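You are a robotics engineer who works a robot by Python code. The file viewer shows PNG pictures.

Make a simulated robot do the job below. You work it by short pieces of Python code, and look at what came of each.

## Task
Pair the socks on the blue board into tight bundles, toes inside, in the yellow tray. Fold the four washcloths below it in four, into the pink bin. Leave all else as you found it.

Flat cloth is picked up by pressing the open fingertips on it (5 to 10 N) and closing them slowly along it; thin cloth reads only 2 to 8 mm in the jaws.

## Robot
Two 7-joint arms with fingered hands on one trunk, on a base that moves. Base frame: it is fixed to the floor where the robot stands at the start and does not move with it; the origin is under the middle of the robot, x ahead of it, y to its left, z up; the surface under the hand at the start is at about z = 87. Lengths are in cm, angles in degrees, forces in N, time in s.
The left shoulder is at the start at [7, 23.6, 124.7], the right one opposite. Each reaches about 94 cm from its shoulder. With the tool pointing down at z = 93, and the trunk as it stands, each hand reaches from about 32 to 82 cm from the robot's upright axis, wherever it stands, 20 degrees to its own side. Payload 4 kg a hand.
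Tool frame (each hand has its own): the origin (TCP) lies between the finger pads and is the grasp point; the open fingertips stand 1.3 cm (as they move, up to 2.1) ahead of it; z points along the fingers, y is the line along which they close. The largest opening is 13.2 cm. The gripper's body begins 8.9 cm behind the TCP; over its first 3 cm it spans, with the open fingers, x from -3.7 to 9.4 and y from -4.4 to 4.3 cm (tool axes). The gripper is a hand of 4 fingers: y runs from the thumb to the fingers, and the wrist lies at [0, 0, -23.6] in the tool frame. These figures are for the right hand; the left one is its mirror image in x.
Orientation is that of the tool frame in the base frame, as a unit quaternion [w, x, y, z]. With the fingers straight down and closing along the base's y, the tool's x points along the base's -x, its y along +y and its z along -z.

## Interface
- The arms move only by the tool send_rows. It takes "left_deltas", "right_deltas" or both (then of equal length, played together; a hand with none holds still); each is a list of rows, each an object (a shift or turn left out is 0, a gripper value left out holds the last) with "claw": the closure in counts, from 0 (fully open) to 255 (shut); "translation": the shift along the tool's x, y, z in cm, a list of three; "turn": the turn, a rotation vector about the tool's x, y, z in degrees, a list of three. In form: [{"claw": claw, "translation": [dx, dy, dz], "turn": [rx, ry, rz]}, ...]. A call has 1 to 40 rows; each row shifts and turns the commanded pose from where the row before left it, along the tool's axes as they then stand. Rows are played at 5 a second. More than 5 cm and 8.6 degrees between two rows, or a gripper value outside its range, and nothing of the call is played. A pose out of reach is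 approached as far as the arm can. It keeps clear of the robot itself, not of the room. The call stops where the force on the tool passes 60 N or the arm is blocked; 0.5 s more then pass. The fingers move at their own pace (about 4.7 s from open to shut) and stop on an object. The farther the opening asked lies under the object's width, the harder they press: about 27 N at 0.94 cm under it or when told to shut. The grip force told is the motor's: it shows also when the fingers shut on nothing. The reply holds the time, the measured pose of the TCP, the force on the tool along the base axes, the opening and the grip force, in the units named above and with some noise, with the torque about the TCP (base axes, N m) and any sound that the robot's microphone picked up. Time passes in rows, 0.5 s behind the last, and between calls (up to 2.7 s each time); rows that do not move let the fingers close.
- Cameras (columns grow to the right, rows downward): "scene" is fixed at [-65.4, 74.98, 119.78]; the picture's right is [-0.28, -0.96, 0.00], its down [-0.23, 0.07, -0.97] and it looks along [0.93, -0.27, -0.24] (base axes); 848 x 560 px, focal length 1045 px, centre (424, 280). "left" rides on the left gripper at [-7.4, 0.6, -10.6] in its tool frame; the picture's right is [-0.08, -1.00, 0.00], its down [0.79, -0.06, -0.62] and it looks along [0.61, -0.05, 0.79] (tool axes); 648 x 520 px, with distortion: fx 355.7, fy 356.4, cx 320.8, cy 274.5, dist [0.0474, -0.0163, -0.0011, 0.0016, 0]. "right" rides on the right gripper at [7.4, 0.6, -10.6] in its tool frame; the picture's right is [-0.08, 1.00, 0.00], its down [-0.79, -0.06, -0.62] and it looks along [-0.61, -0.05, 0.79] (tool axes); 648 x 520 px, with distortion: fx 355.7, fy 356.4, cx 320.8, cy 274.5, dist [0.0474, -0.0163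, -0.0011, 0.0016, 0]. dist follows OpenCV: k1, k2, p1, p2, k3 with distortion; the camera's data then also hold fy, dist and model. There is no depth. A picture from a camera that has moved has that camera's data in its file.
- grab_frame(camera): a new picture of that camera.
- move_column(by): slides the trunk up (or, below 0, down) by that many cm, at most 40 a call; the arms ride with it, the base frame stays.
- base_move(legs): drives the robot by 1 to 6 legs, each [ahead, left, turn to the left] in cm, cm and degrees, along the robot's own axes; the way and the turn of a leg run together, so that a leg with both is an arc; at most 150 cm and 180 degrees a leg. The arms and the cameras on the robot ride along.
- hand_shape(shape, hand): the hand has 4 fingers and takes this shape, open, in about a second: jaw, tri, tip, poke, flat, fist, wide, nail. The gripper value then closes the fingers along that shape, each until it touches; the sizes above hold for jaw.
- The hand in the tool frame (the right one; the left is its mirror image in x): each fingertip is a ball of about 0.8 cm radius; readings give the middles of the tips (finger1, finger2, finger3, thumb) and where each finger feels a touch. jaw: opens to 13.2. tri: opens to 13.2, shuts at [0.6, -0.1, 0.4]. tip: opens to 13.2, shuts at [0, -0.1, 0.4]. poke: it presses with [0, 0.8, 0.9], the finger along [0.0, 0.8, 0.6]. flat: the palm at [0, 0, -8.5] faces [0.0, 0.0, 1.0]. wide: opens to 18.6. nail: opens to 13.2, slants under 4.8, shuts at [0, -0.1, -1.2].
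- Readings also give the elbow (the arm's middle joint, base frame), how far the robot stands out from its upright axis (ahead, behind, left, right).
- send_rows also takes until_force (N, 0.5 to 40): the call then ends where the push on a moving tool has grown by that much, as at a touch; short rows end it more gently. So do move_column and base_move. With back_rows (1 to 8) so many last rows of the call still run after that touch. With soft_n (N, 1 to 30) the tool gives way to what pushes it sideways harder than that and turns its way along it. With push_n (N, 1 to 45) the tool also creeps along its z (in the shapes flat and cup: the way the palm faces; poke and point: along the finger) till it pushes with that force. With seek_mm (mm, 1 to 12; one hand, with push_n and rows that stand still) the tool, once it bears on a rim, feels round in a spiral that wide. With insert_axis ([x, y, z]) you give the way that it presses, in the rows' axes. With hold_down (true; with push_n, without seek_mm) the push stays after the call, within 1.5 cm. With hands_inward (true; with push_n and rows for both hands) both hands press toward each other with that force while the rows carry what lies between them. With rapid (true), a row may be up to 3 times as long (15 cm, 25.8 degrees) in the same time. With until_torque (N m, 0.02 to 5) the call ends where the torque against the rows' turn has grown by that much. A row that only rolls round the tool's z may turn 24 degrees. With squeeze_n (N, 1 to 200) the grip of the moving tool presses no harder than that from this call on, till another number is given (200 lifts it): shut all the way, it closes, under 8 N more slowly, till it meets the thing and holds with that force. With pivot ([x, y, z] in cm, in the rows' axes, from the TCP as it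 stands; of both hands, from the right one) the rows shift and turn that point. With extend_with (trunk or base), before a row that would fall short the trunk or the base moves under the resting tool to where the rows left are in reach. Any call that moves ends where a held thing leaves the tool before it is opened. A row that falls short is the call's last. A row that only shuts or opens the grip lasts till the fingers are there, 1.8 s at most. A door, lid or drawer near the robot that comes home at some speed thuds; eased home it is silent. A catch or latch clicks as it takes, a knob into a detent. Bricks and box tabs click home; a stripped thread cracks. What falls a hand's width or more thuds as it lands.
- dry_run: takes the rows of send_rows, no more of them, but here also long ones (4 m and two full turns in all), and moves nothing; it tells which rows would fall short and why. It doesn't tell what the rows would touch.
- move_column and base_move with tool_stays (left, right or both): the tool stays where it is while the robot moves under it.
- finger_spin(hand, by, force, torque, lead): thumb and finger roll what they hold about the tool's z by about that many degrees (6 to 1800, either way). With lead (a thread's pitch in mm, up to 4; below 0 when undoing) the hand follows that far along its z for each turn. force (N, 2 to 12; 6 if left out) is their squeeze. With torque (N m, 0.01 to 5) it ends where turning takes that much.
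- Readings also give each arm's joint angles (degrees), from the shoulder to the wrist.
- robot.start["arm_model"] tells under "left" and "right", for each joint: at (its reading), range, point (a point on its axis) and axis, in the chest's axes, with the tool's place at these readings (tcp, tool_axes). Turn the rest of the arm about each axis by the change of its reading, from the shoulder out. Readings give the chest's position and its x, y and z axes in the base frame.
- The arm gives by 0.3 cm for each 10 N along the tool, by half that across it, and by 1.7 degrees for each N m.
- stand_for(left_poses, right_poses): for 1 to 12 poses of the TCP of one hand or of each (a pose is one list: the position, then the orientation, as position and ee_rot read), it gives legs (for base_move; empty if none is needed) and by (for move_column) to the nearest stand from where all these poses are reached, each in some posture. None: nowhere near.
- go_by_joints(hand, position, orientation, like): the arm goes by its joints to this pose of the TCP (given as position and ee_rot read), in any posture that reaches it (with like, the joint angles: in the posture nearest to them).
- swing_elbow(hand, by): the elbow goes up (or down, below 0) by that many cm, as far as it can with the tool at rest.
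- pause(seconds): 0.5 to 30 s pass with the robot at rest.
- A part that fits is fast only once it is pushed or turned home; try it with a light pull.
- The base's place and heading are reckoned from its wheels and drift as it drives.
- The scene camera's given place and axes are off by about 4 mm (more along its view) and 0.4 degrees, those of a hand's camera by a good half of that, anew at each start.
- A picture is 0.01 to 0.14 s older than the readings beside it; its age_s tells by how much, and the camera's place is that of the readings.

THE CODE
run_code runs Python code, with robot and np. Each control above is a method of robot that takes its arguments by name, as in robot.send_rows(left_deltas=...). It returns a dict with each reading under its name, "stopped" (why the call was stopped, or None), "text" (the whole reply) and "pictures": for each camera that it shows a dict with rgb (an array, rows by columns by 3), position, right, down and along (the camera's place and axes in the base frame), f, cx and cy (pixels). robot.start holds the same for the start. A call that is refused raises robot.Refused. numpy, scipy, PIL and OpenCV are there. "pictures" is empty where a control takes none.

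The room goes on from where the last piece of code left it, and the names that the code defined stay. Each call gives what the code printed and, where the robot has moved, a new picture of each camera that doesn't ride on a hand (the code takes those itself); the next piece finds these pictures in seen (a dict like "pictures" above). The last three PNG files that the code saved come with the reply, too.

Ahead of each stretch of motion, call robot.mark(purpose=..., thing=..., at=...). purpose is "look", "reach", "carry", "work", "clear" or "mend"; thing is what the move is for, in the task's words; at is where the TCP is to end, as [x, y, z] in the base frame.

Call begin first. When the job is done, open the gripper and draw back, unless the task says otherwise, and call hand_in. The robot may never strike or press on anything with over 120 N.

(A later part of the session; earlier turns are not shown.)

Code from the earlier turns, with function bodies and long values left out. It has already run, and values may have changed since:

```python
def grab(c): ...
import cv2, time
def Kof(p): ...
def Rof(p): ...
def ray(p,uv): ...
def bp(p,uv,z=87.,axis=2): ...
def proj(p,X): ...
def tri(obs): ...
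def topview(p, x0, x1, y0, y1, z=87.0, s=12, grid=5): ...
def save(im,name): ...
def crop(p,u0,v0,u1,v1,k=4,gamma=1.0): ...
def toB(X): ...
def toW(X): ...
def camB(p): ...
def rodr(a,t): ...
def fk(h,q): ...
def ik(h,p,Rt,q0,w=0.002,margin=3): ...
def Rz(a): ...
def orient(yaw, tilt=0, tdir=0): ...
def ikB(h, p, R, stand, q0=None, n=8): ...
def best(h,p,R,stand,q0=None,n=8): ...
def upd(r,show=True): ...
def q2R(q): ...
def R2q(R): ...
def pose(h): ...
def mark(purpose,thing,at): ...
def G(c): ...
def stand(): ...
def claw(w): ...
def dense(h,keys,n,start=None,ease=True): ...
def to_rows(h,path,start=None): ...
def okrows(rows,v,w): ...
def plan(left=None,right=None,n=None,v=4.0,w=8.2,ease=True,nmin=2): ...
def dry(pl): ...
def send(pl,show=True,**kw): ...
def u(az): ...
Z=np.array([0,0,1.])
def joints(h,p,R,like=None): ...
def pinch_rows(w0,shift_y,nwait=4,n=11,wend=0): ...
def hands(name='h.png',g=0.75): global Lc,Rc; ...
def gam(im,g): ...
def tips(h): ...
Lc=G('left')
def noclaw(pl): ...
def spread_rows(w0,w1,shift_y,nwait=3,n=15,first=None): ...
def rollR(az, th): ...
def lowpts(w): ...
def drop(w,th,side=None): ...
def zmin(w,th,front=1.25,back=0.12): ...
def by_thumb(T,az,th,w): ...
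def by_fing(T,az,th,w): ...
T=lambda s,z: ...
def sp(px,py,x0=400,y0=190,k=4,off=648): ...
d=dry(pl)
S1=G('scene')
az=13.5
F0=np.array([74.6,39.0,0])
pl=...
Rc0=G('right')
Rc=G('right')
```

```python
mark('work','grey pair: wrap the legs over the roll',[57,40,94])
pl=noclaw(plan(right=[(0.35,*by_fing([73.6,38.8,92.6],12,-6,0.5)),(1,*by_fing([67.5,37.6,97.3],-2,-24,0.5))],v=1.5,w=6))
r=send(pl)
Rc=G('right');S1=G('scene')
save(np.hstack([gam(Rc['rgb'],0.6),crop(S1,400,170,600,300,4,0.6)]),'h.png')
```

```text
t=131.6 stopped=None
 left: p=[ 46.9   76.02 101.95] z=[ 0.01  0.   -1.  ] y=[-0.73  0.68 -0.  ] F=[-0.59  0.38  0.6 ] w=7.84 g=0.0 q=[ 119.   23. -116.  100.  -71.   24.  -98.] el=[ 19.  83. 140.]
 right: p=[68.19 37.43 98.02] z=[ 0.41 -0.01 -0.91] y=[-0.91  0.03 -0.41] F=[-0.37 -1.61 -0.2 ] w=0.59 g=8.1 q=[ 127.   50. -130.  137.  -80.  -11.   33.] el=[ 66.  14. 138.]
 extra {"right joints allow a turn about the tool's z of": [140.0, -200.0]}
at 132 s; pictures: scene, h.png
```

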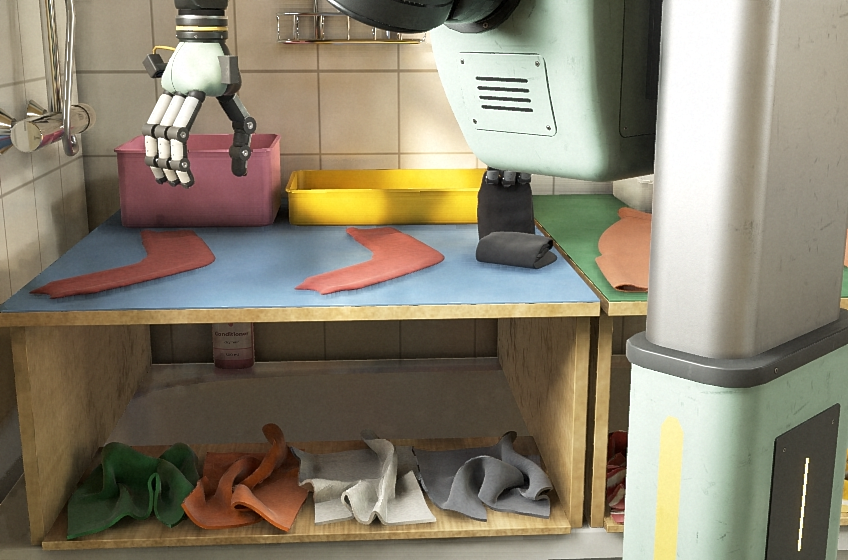

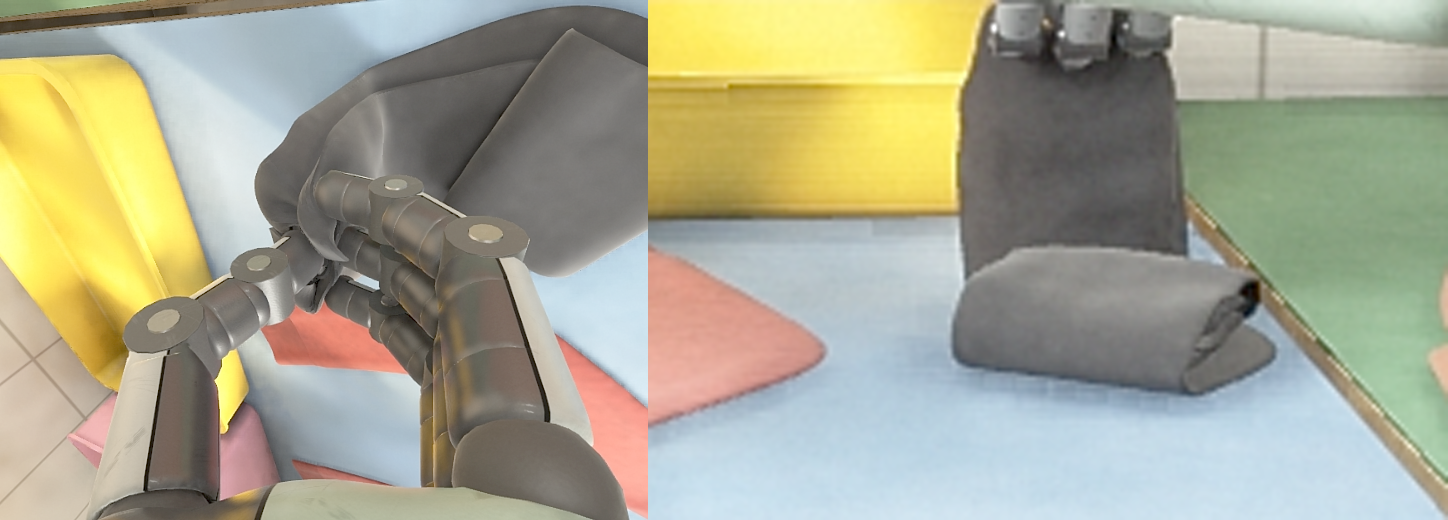

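```python
pl=noclaw(plan(right=[(0.35,*by_fing([62.6,37.3,97.6],-17,-36,0.5)),(0.7,*by_fing([58.0,39.2,95.0],-27,-47,0.5)),(1,*by_fing([54.8,40.9,91.9],-31,-53,0.5))],v=1.5,w=6))
d=dry(pl)
if 'every row' in d['text']:
    r=send(pl)
    Rc=G('right');S1=G('scene')
    save(np.hstack([gam(Rc['rgb'],0.6),crop(S1,400,170,600,300,4,0.6)]),'h.png')
```

```text
n 16 every row is in reach
right fingertips at the last pose, as now bent (base frame): [[60.6, 26.8, 92.2], [62.0, 28.7, 91.7], [63.7, 30.2, 92.2], [62.8, 28.0, 93.6]]
t=136.0 stopped=None
 left: p=[ 46.78  76.15 101.92] z=[ 0.01 -0.   -1.  ] y=[-0.73  0.68 -0.01] F=[-0.34  0.13  0.3 ] w=7.84 g=0.1 q=[ 119.   23. -116.  100.  -71.   24.  -98.] el=[ 19.  83. 140.]
 right: p=[54.95 40.86 93.06] z=[ 0.68 -0.41 -0.6 ] y=[-0.52  0.31 -0.8 ] F=[-0.33 -1.81 -1.5 ] w=0.28 g=1.0 q=[ 117.  -21. -136.  127.  -79.   14.  110.] el=[ 47.  50. 137.]
 extra {"right joints allow a turn about the tool's z of": [60.0, -10.0]}
at 136 s; pictures: scene, h.png
```

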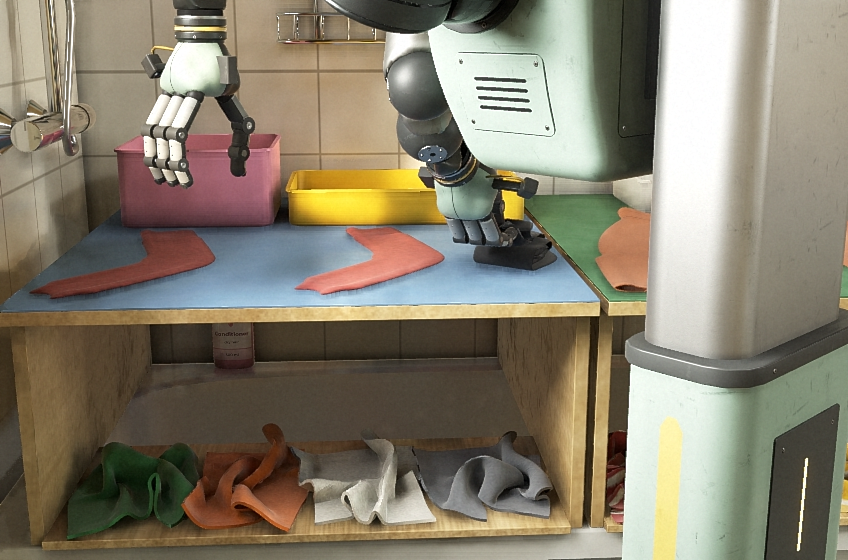

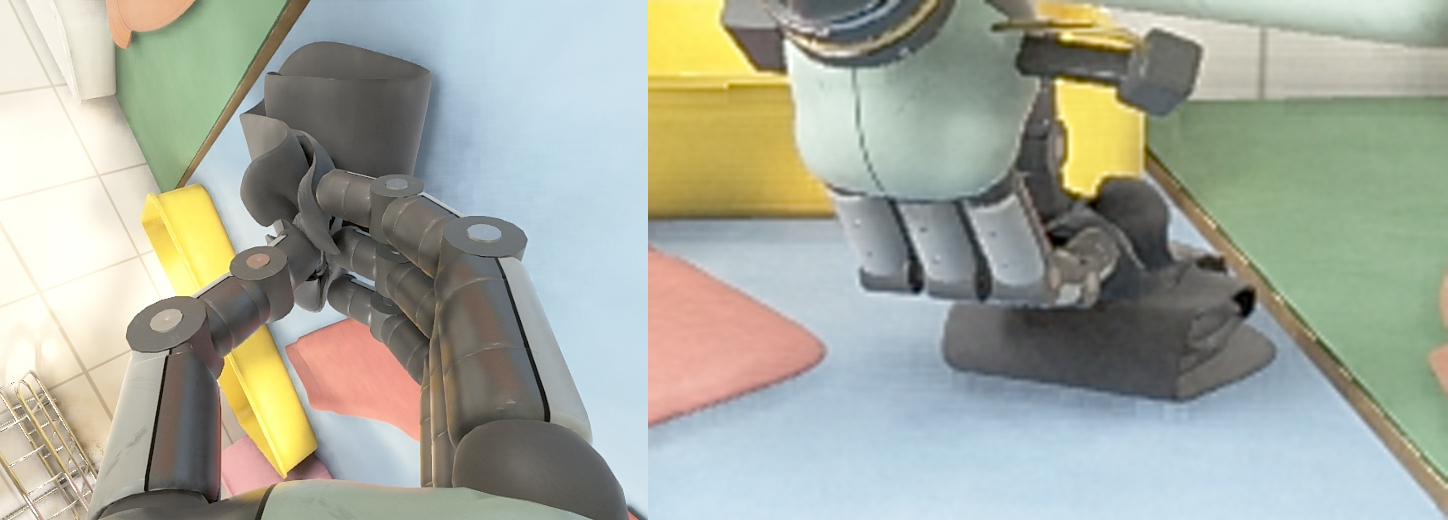

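```python
save(crop(Rc,200,20,480,330,4,0.55),'h.png')
save(crop(S1,440,200,570,285,9,0.55),'s.png')
s2=lambda px,py:(400+(px-648)/4,170+py/4)
print('heel',tri([(S1,s2(1276,352)),(Rc,(310,42))]))
print('packet front right',tri([(S1,s2(1255,298)),(Rc,(266,74))]))
print('packet back right',tri([(S1,s2(1180,370)),(Rc,(431,72))]))
print('wrap right',tri([(S1,s2(1226,262)),(Rc,(242,115))]))
print('cuff corner',tri([(S1,s2(1160,200)),(Rc,(243,190))]))
```

```text
heel (array([57.95, 32.1 , 88.17]), [0.4295945736591098, 0.4295945736591156])
packet front right (array([59.97, 32.35, 89.67]), [0.29330055606544364, 0.2933005560654401])
packet back right (array([51.43, 36.51, 89.27]), [0.33968952482348896, 0.3396895248234947])
wrap right (array([62.78, 32.93, 90.38]), [0.35190225461600705, 0.35190225461599384])
cuff corner (array([55.11, 37.06, 94.49]), [0.7682314026131882, 0.7682314026131861])
at 136 s; pictures: h.png, s.png
```

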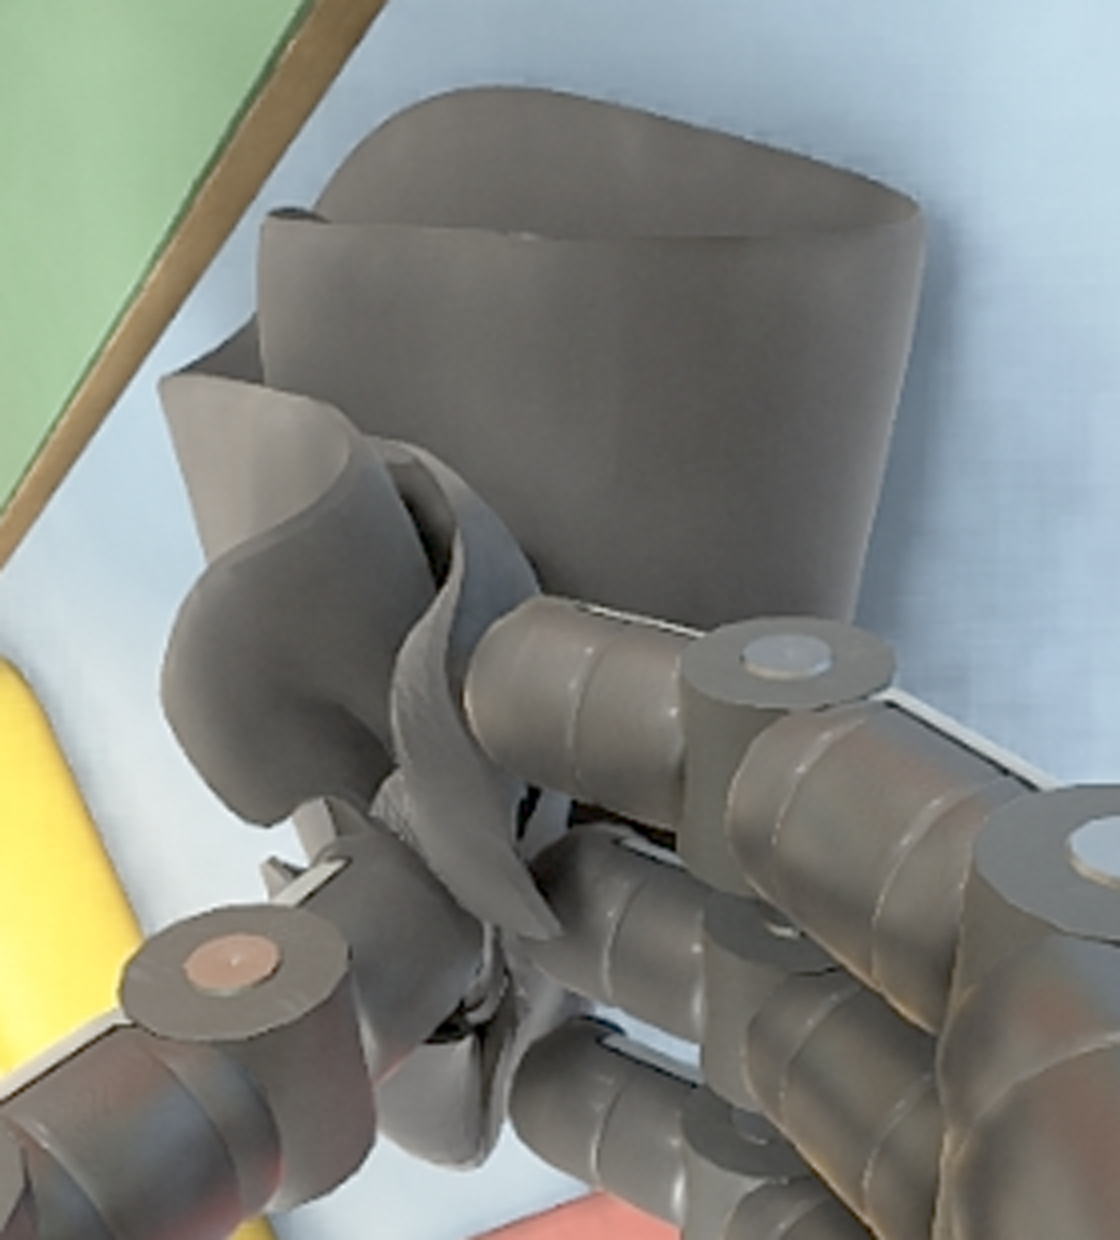

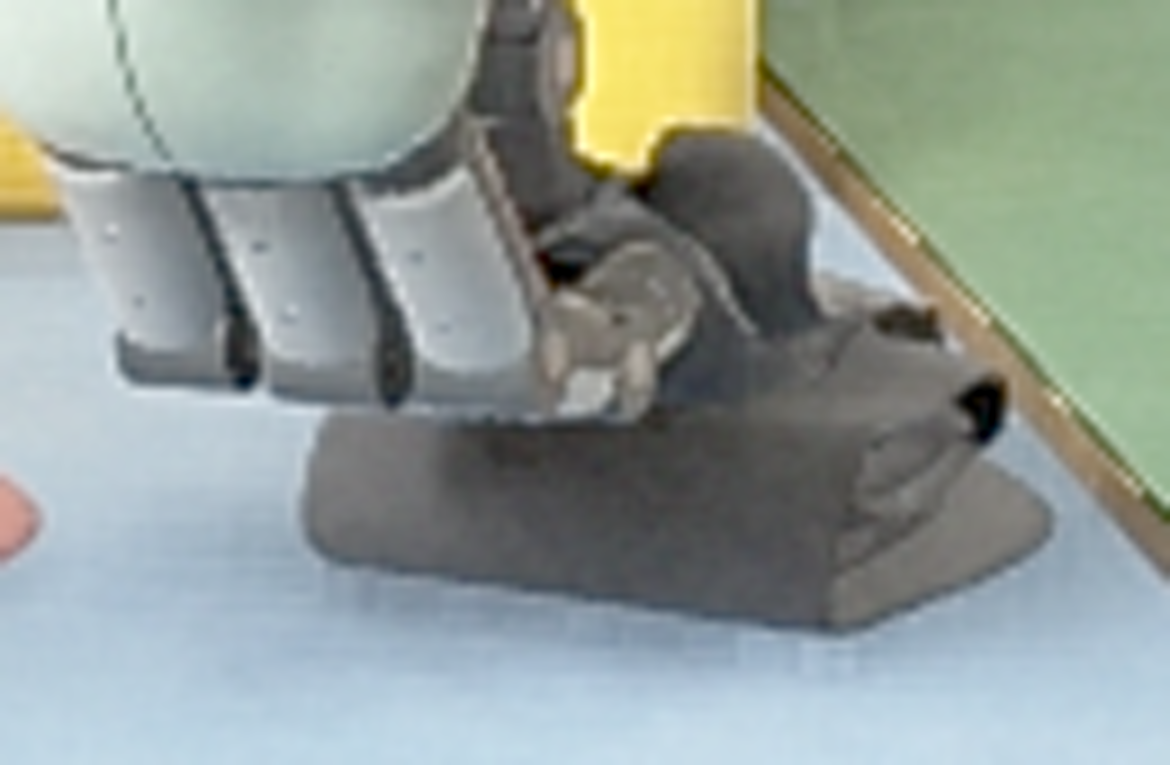

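```python
pl=noclaw(plan(right=[(0.6,*by_fing([53.0,39.5,91.6],-33,-48,0.5)),(1,*by_fing([51.8,39.4,90.9],-35,-48,0.5))],v=0.9,w=4))
d=dry(pl)
if 'every row' in d['text']:
    r=send(pl)
    Rc=G('right');S1=G('scene')
    save(np.hstack([gam(Rc['rgb'],0.6),crop(S1,400,170,600,300,4,0.6)]),'h.png')
```

```text
n 6 every row is in reach
right fingertips at the last pose, as now bent (base frame): [[57.3, 26.0, 91.0], [58.9, 27.6, 90.9], [60.7, 29.1, 91.0], [59.7, 26.8, 92.4]]
t=138.5 stopped=None
 left: p=[ 46.78  76.15 101.92] z=[ 0.01 -0.   -1.  ] y=[-0.73  0.68 -0.01] F=[-0.38  0.33  0.3 ] w=7.84 g=0.1 q=[ 119.   23. -116.  100.  -71.   24.  -98.] el=[ 19.  83. 140.]
 right: p=[52.11 39.17 92.02] z=[ 0.61 -0.43 -0.67] y=[-0.55  0.38 -0.75] F=[-0.23 -1.79 -0.5 ] w=0.06 g=0.4 q=[ 116.  -18. -133.  130.  -78.   15.  117.] el=[ 48.  49. 137.]
 extra {"right joints allow a turn about the tool's z of": [50.0, -80.0]}
at 139 s; pictures: scene, h.png
```

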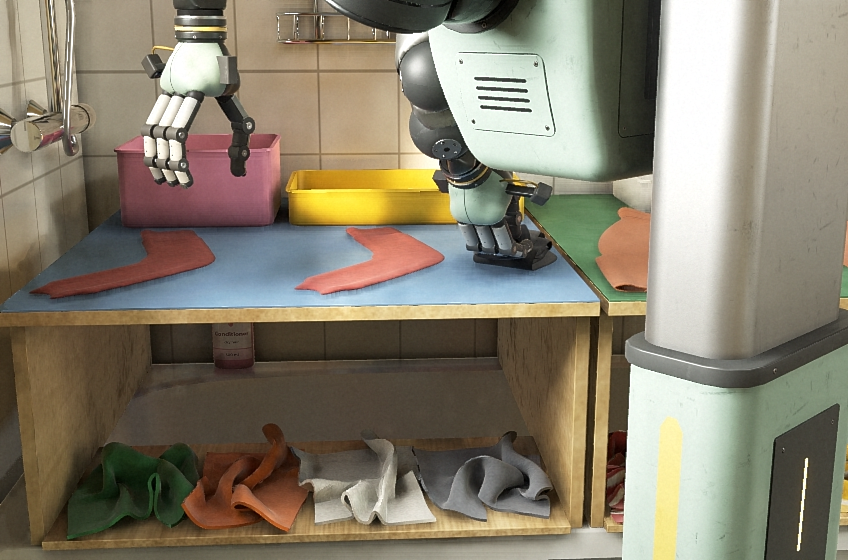

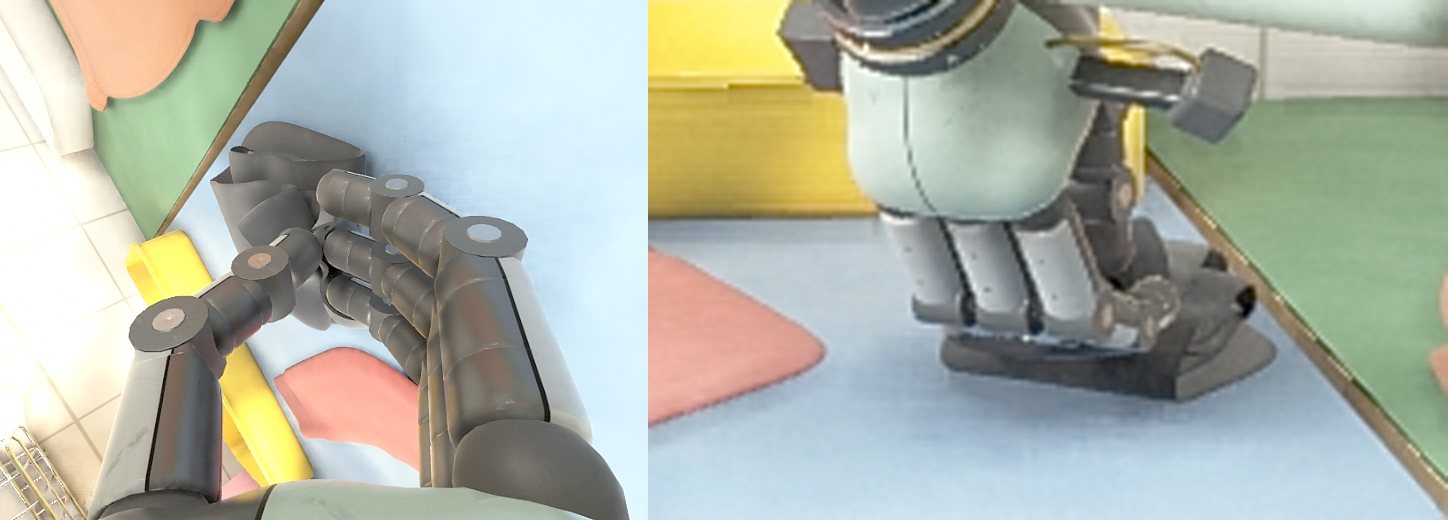

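```python
mark('reach','grey bundle',[57,38,97])
pl=plan(right=[(0.35,[50.5,40.3,94.8],rollR(-35,-40),claw(2.5)),(1,[56.5,38.0,98.5],rollR(-30,-12),claw(9))],v=2,w=6,nmin=14)
d=dry(pl)
if 'every row' in d['text']:
    r=send(pl)
    Rc=G('right');S1=G('scene')
    save(np.hstack([gam(Rc['rgb'],0.6),crop(S1,400,190,600,320,4,0.6)]),'h.png')
    save(np.hstack([gam(topview(Rc,46,72,26,52,88,s=24),0.7),gam(topview(Rc,46,72,26,52,90.5,s=24),0.7)]),'s.png')
```

```text
n 14 right hand would fall short: row 11 (row 11: joint 4, 5 at its end (1 is at the shoulder); short by 0.5 cm and 2.0 degrees; another posture of the arm reaches the last pose; with extend_with the robot looks for a place from which the rows are in reach)
right fingertips at the last pose, as now bent (base frame): [[61.0, 24.1, 97.8], [62.5, 25.9, 97.8], [64.1, 27.5, 97.8], [63.8, 24.7, 98.3]]
at 139 s; pictures: scene
```

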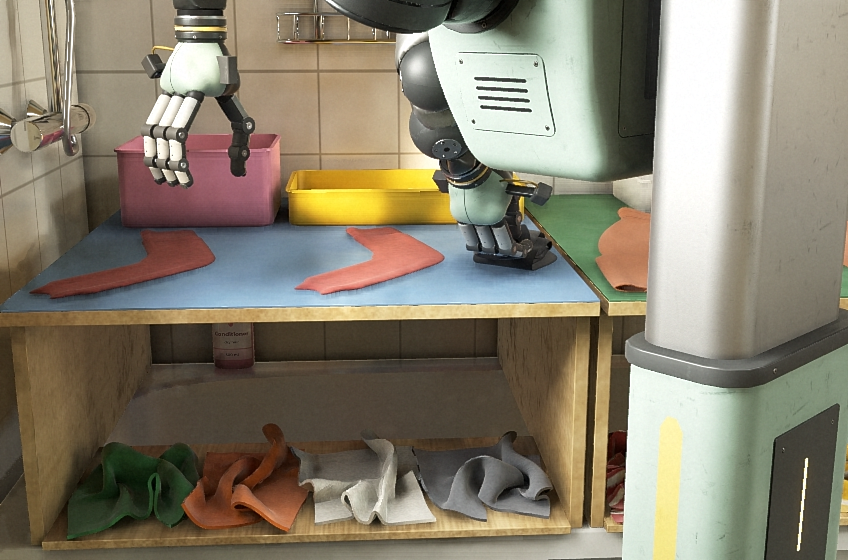

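```python
pl=plan(right=[(0.35,[51.5,41,94.8],rollR(-35,-40),claw(2.5)),(1,[57.5,40.0,97.5],rollR(-32,-10),claw(9))],v=2,w=6,nmin=14)
d=dry(pl)
if 'every row' in d['text']:
    r=send(pl)
    Rc=G('right');S1=G('scene')
    save(np.hstack([gam(Rc['rgb'],0.6),crop(S1,400,190,600,320,4,0.6)]),'h.png')
    save(np.hstack([gam(topview(Rc,46,72,26,52,88,s=24),0.7),gam(topview(Rc,46,72,26,52,90.5,s=24),0.7)]),'s.png')
```

```text
n 14 every row is in reach
right fingertips at the last pose, as now bent (base frame): [[62.4, 26.0, 96.8], [63.9, 27.7, 96.8], [65.6, 29.2, 96.9], [65.1, 26.4, 97.3]]
t=142.6 stopped=None
 left: p=[ 46.87  76.06 101.93] z=[ 0.01 -0.   -1.  ] y=[-0.73  0.68 -0.01] F=[-0.34  0.13  0.7 ] w=7.84 g=0.0 q=[ 119.   23. -116.  100.  -71.   24.  -98.] el=[ 19.  83. 140.]
 right: p=[57.43 39.99 97.51] z=[ 0.15 -0.09 -0.98] y=[-0.83  0.52 -0.18] F=[-0.01 -0.92 -0.5 ] w=8.8 g=0.1 q=[ 132.   36. -131.  139.  -67.    9.   75.] el=[ 63.  21. 143.]
 extra {"right joints allow a turn about the tool's z of": [90.0, -240.0]}
at 143 s; pictures: scene, h.png, s.png
```

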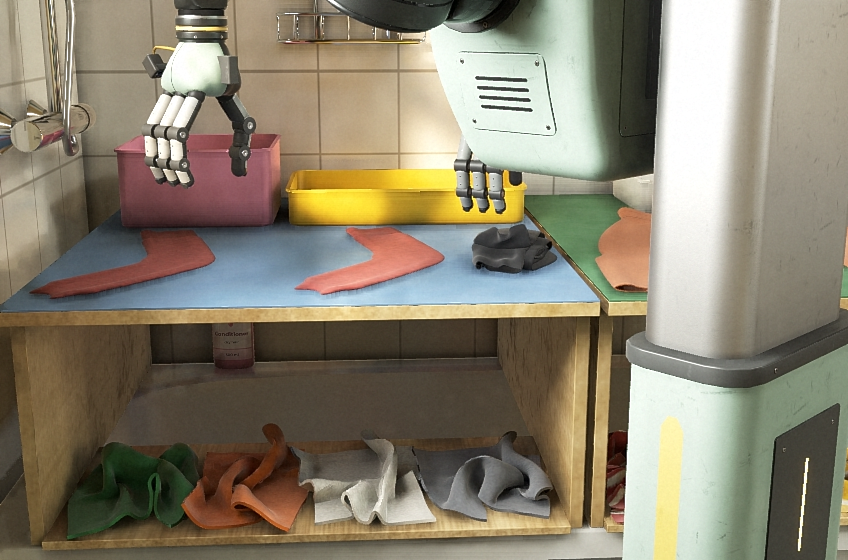

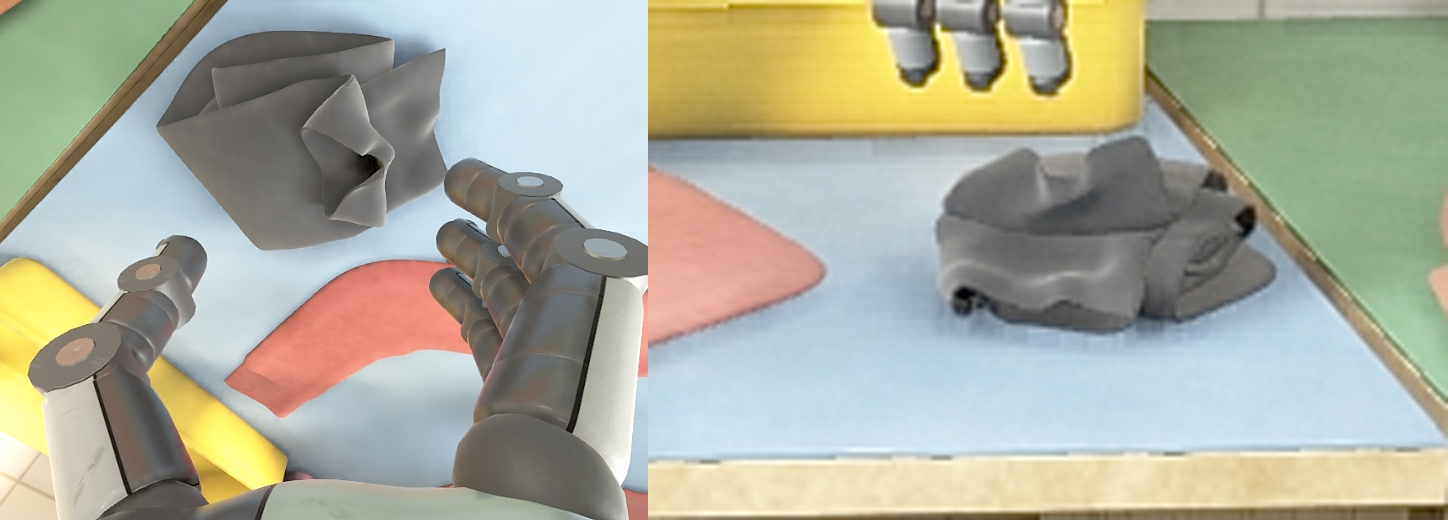

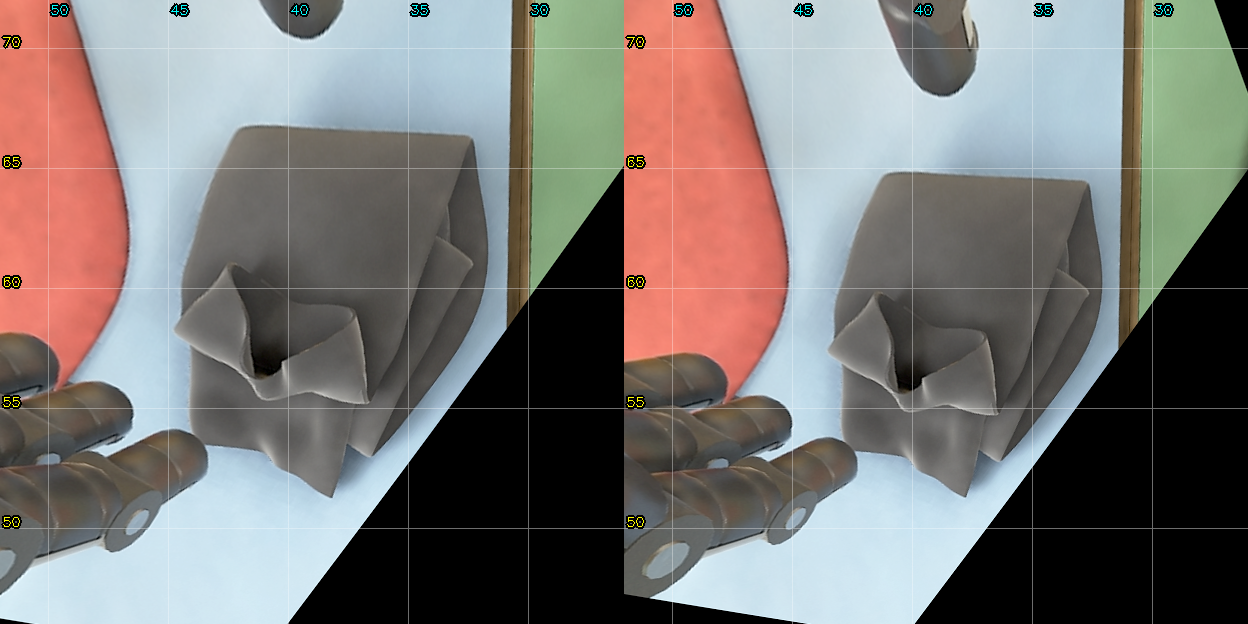

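```python
az=-10
mark('mend','grey pair: open the slack last wrap',[56,40.5,92])
pl=plan(right=[(0.22,*by_fing([50.8,41.8,92.5],az,-24,8.8)),(0.42,*by_fing([51.0,41.7,88.45],az,-31,8.4)),(0.62,*by_fing([53.8,41.2,88.9],az,-33,6)),(0.8,*by_fing([55.0,40.9,90.6],az,-30,3.0)),(1,*by_fing([55.6,40.8,91.4],az,-30,0))],n=28,ease=False)
d=dry(pl)
if 'every row' in d['text']:
    pl['right_deltas']+=[{}]*2
    r=send(pl,squeeze_n=8)
    Rc=G('right');S1=G('scene')
    save(np.hstack([gam(Rc['rgb'],0.6),crop(S1,400,190,600,320,4,0.6)]),'h.png')
```

```text
n 28 every row is in reach
right fingertips at the last pose, as now bent (base frame): [[58.5, 27.6, 89.2], [59.3, 29.7, 89.2], [60.2, 31.8, 89.1], [67.8, 26.2, 94.6]]
t=150.2 stopped=None
 left: p=[ 46.83  76.11 101.93] z=[ 0.01 -0.   -1.  ] y=[-0.73  0.68 -0.01] F=[-0.45  0.21  0.8 ] w=7.84 g=0.0 q=[ 119.   23. -116.  100.  -71.   24.  -98.] el=[ 19.  83. 140.]
 right: p=[55.98 40.74 92.21] z=[ 0.49 -0.09 -0.87] y=[-0.85  0.16 -0.5 ] F=[-0.43 -1.83 -0.2 ] w=0.0 g=8.3 q=[ 121.    6. -134.  143.  -72.  -11.   87.] el=[ 58.  39. 141.]
 extra {'left_mean force': [-0.36, 0.25, 0.79], 'right_mean force': [-0.86, -1.67, -0.33], "right joints allow a turn about the tool's z of": [80.0, -260.0]}
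at 151 s; pictures: scene, h.png
```

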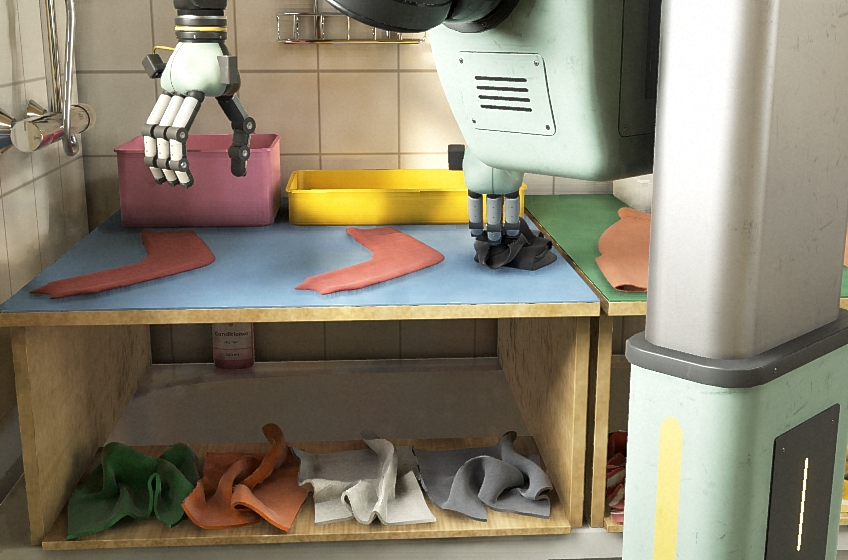

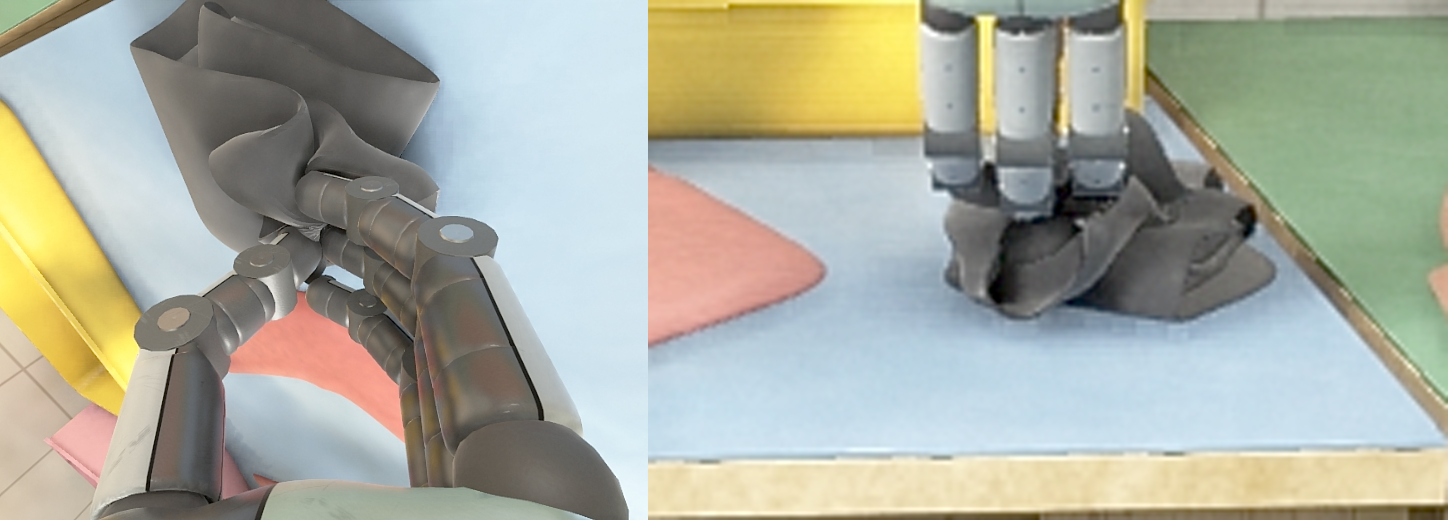

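```python
pl=noclaw(plan(right=[(0.45,[58.5,39.8,96.6],rollR(-6,-22),None),(1,[65.5,38.3,99],rollR(2,-8),None)],v=1.6,w=6))
r=send(pl)
Rc=G('right');S1=G('scene')
save(np.hstack([gam(Rc['rgb'],0.6),crop(S1,400,170,600,300,4,0.6)]),'h.png')
```

```text
t=151.9 stopped=None
 left: p=[ 46.81  76.1  101.94] z=[ 0.01 -0.   -1.  ] y=[-0.73  0.68 -0.01] F=[-0.14  0.17  0.6 ] w=7.84 g=0.0 q=[ 119.   23. -116.  100.  -71.   24.  -98.] el=[ 19.  83. 140.]
 right: p=[56.5  40.67 93.68] z=[ 0.46 -0.08 -0.89] y=[-0.88  0.14 -0.46] F=[-0.23 -1.79 -0.4 ] w=0.0 g=8.2 q=[ 115.   18. -123.  144.  -84.  -10.   80.] el=[ 63.  33. 138.]
 extra {'right hand out of reach, approached as far as the arm can': 'row 3 (row 3: joint 4, 5 at its end (1 is at the shoulder); short by 1.2 cm and 2.0 degrees)', "right joints allow a turn about the tool's z of": [90.0, -250.0]}
at 152 s; pictures: scene, h.png
```

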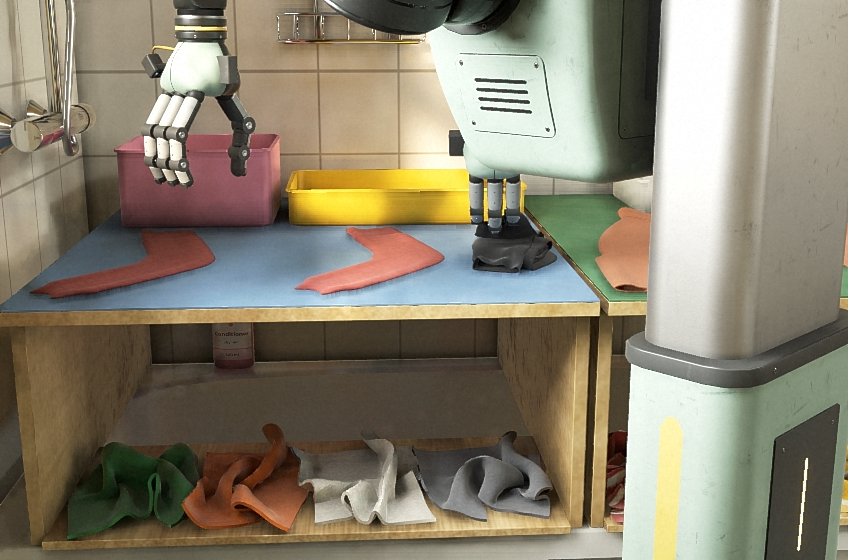

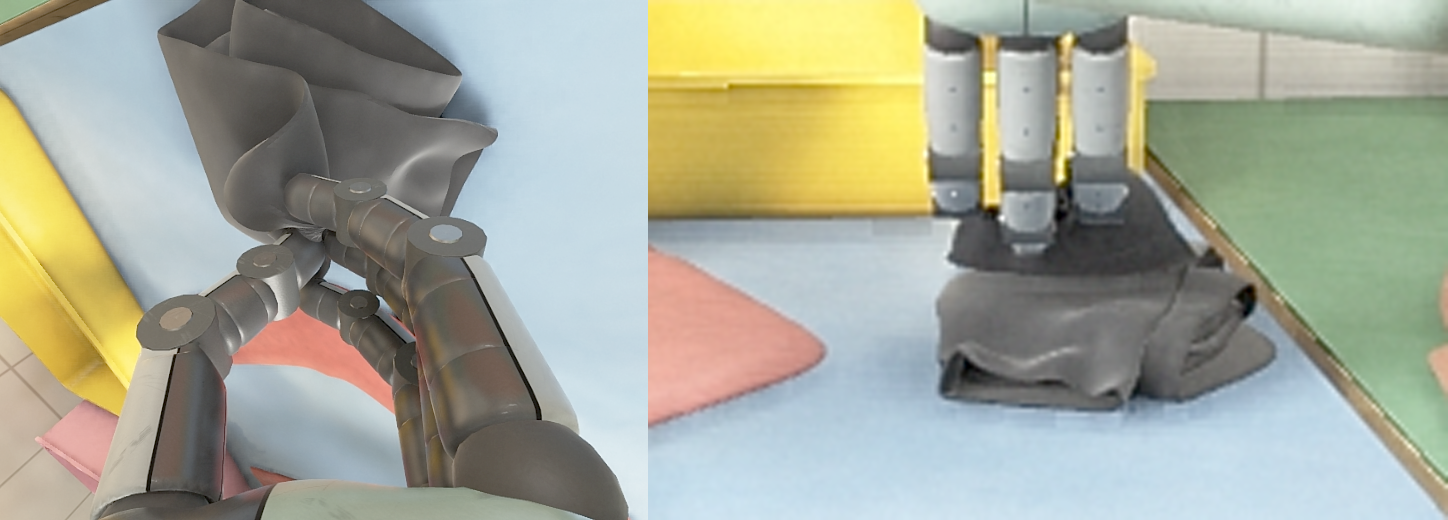

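```python
def go(pl,show=True,**kw):
    d=robot.dry_run(**pl)
    if 'every row is in reach' not in d['text']:
        print('NOT SENT:',d['text']); raise SystemExit
    return send(pl,show,**kw)
def look(name='h.png',box=(400,190,600,320),cam='right'):
    global Rc,Lc,S1
    S1=G('scene')
    if cam=='right': Rc=G('right');c=Rc
    else: Lc=G('left');c=Lc
    k=520/(box[3]-box[1])
    s=cv2.resize(gam(S1['rgb'][box[1]:box[3],box[0]:box[2]],0.65),(int((box[2]-box[0])*k),520),interpolation=cv2.INTER_CUBIC)
    save(np.hstack([gam(c['rgb'],0.65),s]),name)
mark('mend','grey pair: open the slack last wrap',[76,39.5,90])
r=upd(robot.move_column(by=10,tool_stays='right'))
pl=noclaw(plan(right=[(0.25,[59.5,39.6,96.8],rollR(-5,-20),None),(0.55,[66.5,38.3,98],rollR(4,-6),None),(0.8,[73,39.0,94.8],rollR(11,4),None),(1,[77,39.8,90.6],rollR(13,8),None)],v=1.8,w=6))
r=go(pl)
look()
```

```text
t=154.2 stopped=None
 left: p=[ 46.9   76.12 111.91] z=[ 0.01 -0.   -1.  ] y=[-0.73  0.68 -0.01] F=[-0.52  0.5   0.5 ] w=7.84 g=0.1 q=[ 119.   23. -116.  100.  -71.   24.  -98.] el=[ 19.  83. 150.]
 right: p=[56.5  40.63 93.64] z=[ 0.46 -0.08 -0.88] y=[-0.87  0.14 -0.47] F=[-0.54 -1.75 -0.2 ] w=0.0 g=8.3 q=[ 100.   13. -133.  134.  -82.  -26.   81.] el=[ 64.  37. 138.]
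t=159.6 stopped=None
 left: p=[ 46.93  76.05 111.94] z=[ 0.01  0.   -1.  ] y=[-0.73  0.68 -0.  ] F=[-0.24  0.15  0.5 ] w=7.84 g=0.0 q=[ 119.   23. -116.  100.  -71.   24.  -98.] el=[ 19.  83. 150.]
 right: p=[77.   39.79 90.55] z=[-0.14 -0.03 -0.99] y=[-0.96 -0.22  0.15] F=[ 0.13 -0.59  0.  ] w=0.0 g=8.8 q=[  96.   47. -125.   82.  -63.   15.  -27.] el=[ 69.  18. 136.]
 extra {"right joints allow a turn about the tool's z of": [210.0, -150.0]}
at 160 s; pictures: scene, h.png
```

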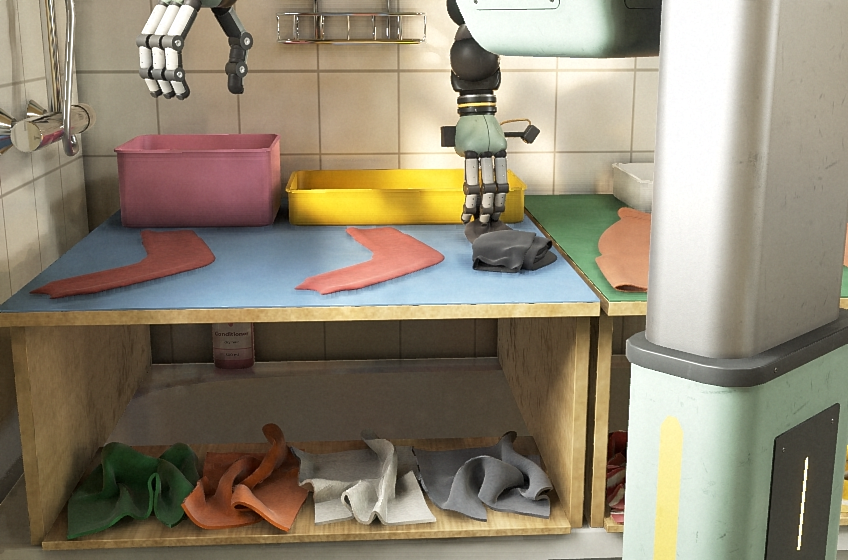

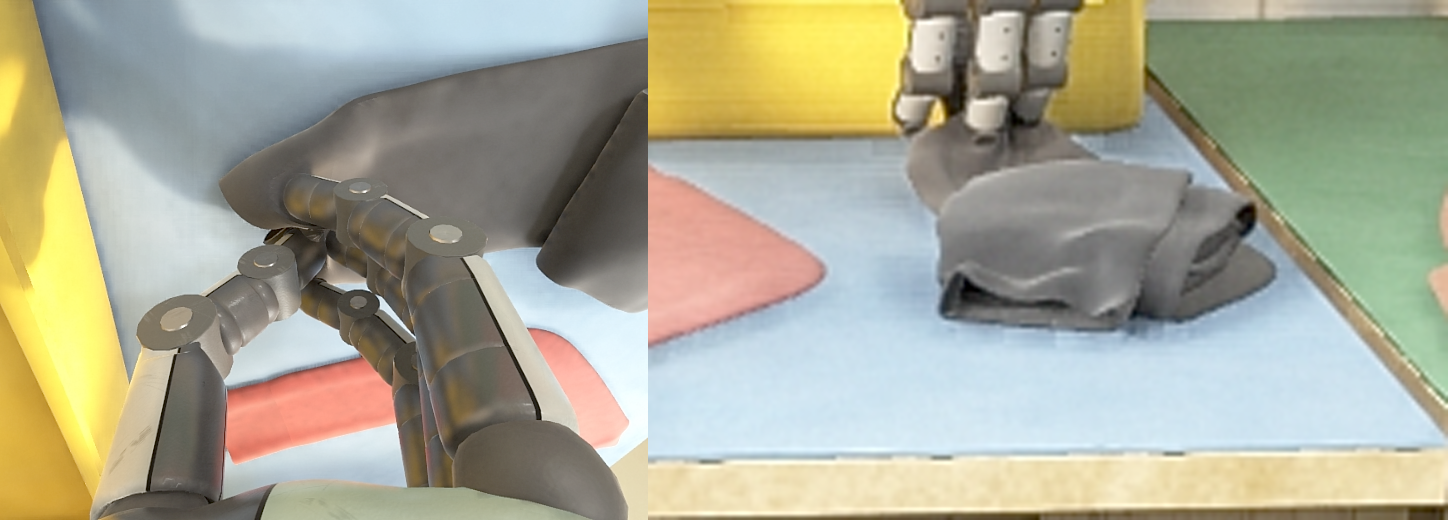

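```python
az=-8
mark('mend','grey pair: open the inner leg',[55,41.3,89])
pl=plan(right=[(0.12,[77.6,40,90.7],None,claw(1.6)),(0.3,[76,39.8,96],rollR(10,0),claw(3.5)),(0.62,*by_fing([54,41.5,95.5],az,-22,5.5)),(0.8,*by_fing([50.8,41.6,92.5],az,-27,5.5)),(1,*by_fing([50.8,41.6,88.4],az,-28,5.5))],v=3,w=7,nmin=24)
r=go(pl)
Rc0=G('right')
pl=plan(right=[(1,*by_fing([53.8,41.2,88.35],az,-28,0.0))],n=12,ease=False);pl['right_deltas']+=[{}]*2
r=go(pl,squeeze_n=7)
look()
save(gam(Rc0['rgb'],0.65),'s.png')
```

```text
t=168.0 stopped=None
 left: p=[ 46.83  76.14 111.94] z=[ 0.01 -0.   -1.  ] y=[-0.73  0.68 -0.01] F=[-0.24  0.15  0.4 ] w=7.84 g=0.0 q=[ 119.   23. -116.  100.  -71.   24.  -98.] el=[ 19.  83. 150.]
 right: p=[53.68 41.15 90.4 ] z=[ 0.47 -0.07 -0.88] y=[-0.87  0.12 -0.47] F=[-0.66 -1.68 -0.5 ] w=5.46 g=0.1 q=[  98.    2. -140.  131.  -76.  -28.   88.] el=[ 60.  43. 137.]
 extra {"right joints allow a turn about the tool's z of": [80.0, -260.0]}
t=171.3 stopped=None
 left: p=[ 46.83  76.13 111.94] z=[ 0.01 -0.   -1.  ] y=[-0.73  0.68 -0.01] F=[-0.34  0.13  0.5 ] w=7.84 g=0.0 q=[ 119.   23. -116.  100.  -71.   24.  -98.] el=[ 19.  83. 150.]
 right: p=[54.16 41.16 89.21] z=[ 0.46 -0.07 -0.88] y=[-0.88  0.12 -0.47] F=[-0.71 -1.48 -0.1 ] w=0.0 g=6.8 q=[  96.    3. -140.  129.  -74.  -29.   85.] el=[ 60.  42. 136.]
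 extra {'left_mean force': [-0.08, 0.21, 0.38], 'right_mean force': [-1.01, -1.43, -0.05], "right joints allow a turn about the tool's z of": [90.0, -250.0]}
at 172 s; pictures: scene, h.png, s.png
```

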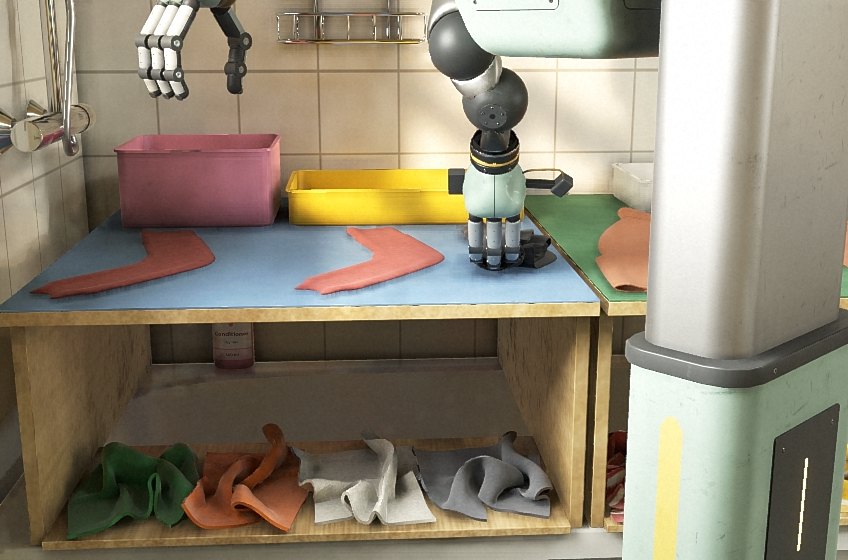

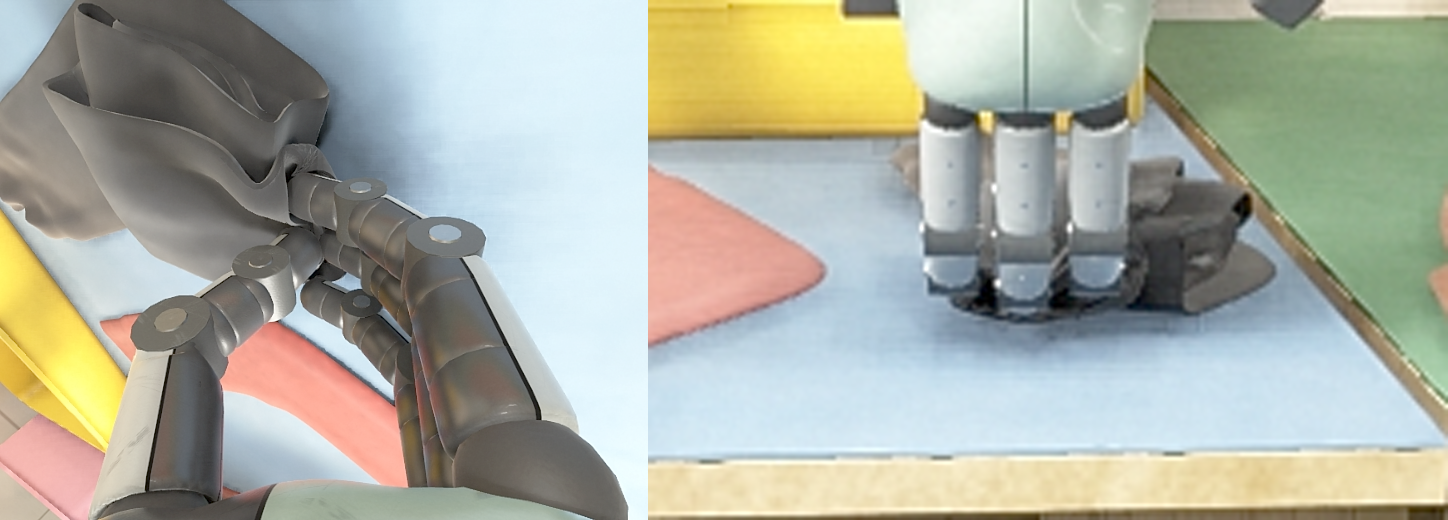

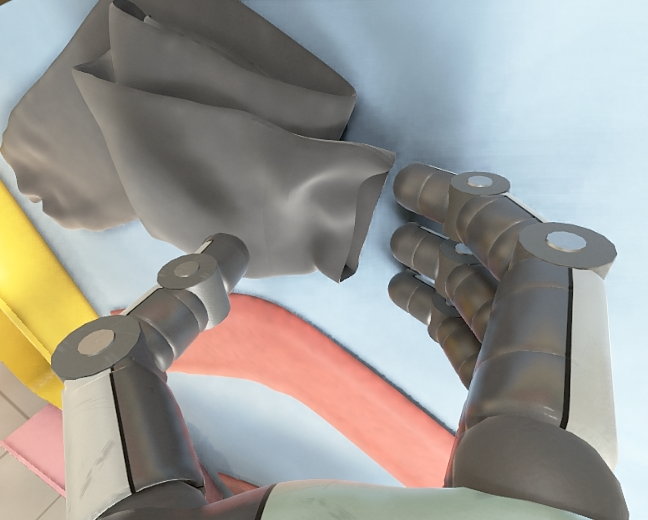

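```python
pl=noclaw(plan(right=[(0.5,[54.3,40.9,94.5],rollR(-8,-26),None),(1,[60,39.3,99.5],rollR(-3,-16),None)],v=1.8,w=6))
r=go(pl)
look(box=(400,170,600,300))
```

```text
t=174.4 stopped=None
 left: p=[ 46.91  76.06 111.94] z=[ 0.01 -0.   -1.  ] y=[-0.73  0.68 -0.01] F=[-0.12  0.08  0.6 ] w=7.84 g=0.0 q=[ 119.   23. -116.  100.  -71.   24.  -98.] el=[ 19.  83. 150.]
 right: p=[60.04 39.28 99.46] z=[ 0.27 -0.01 -0.96] y=[-0.96  0.05 -0.28] F=[-0.47 -1.12 -0.7 ] w=0.0 g=7.3 q=[ 116.   38. -133.  138.  -69.  -16.   46.] el=[ 67.  22. 145.]
 extra {"right joints allow a turn about the tool's z of": [120.0, -220.0]}
at 175 s; pictures: scene, h.png
```

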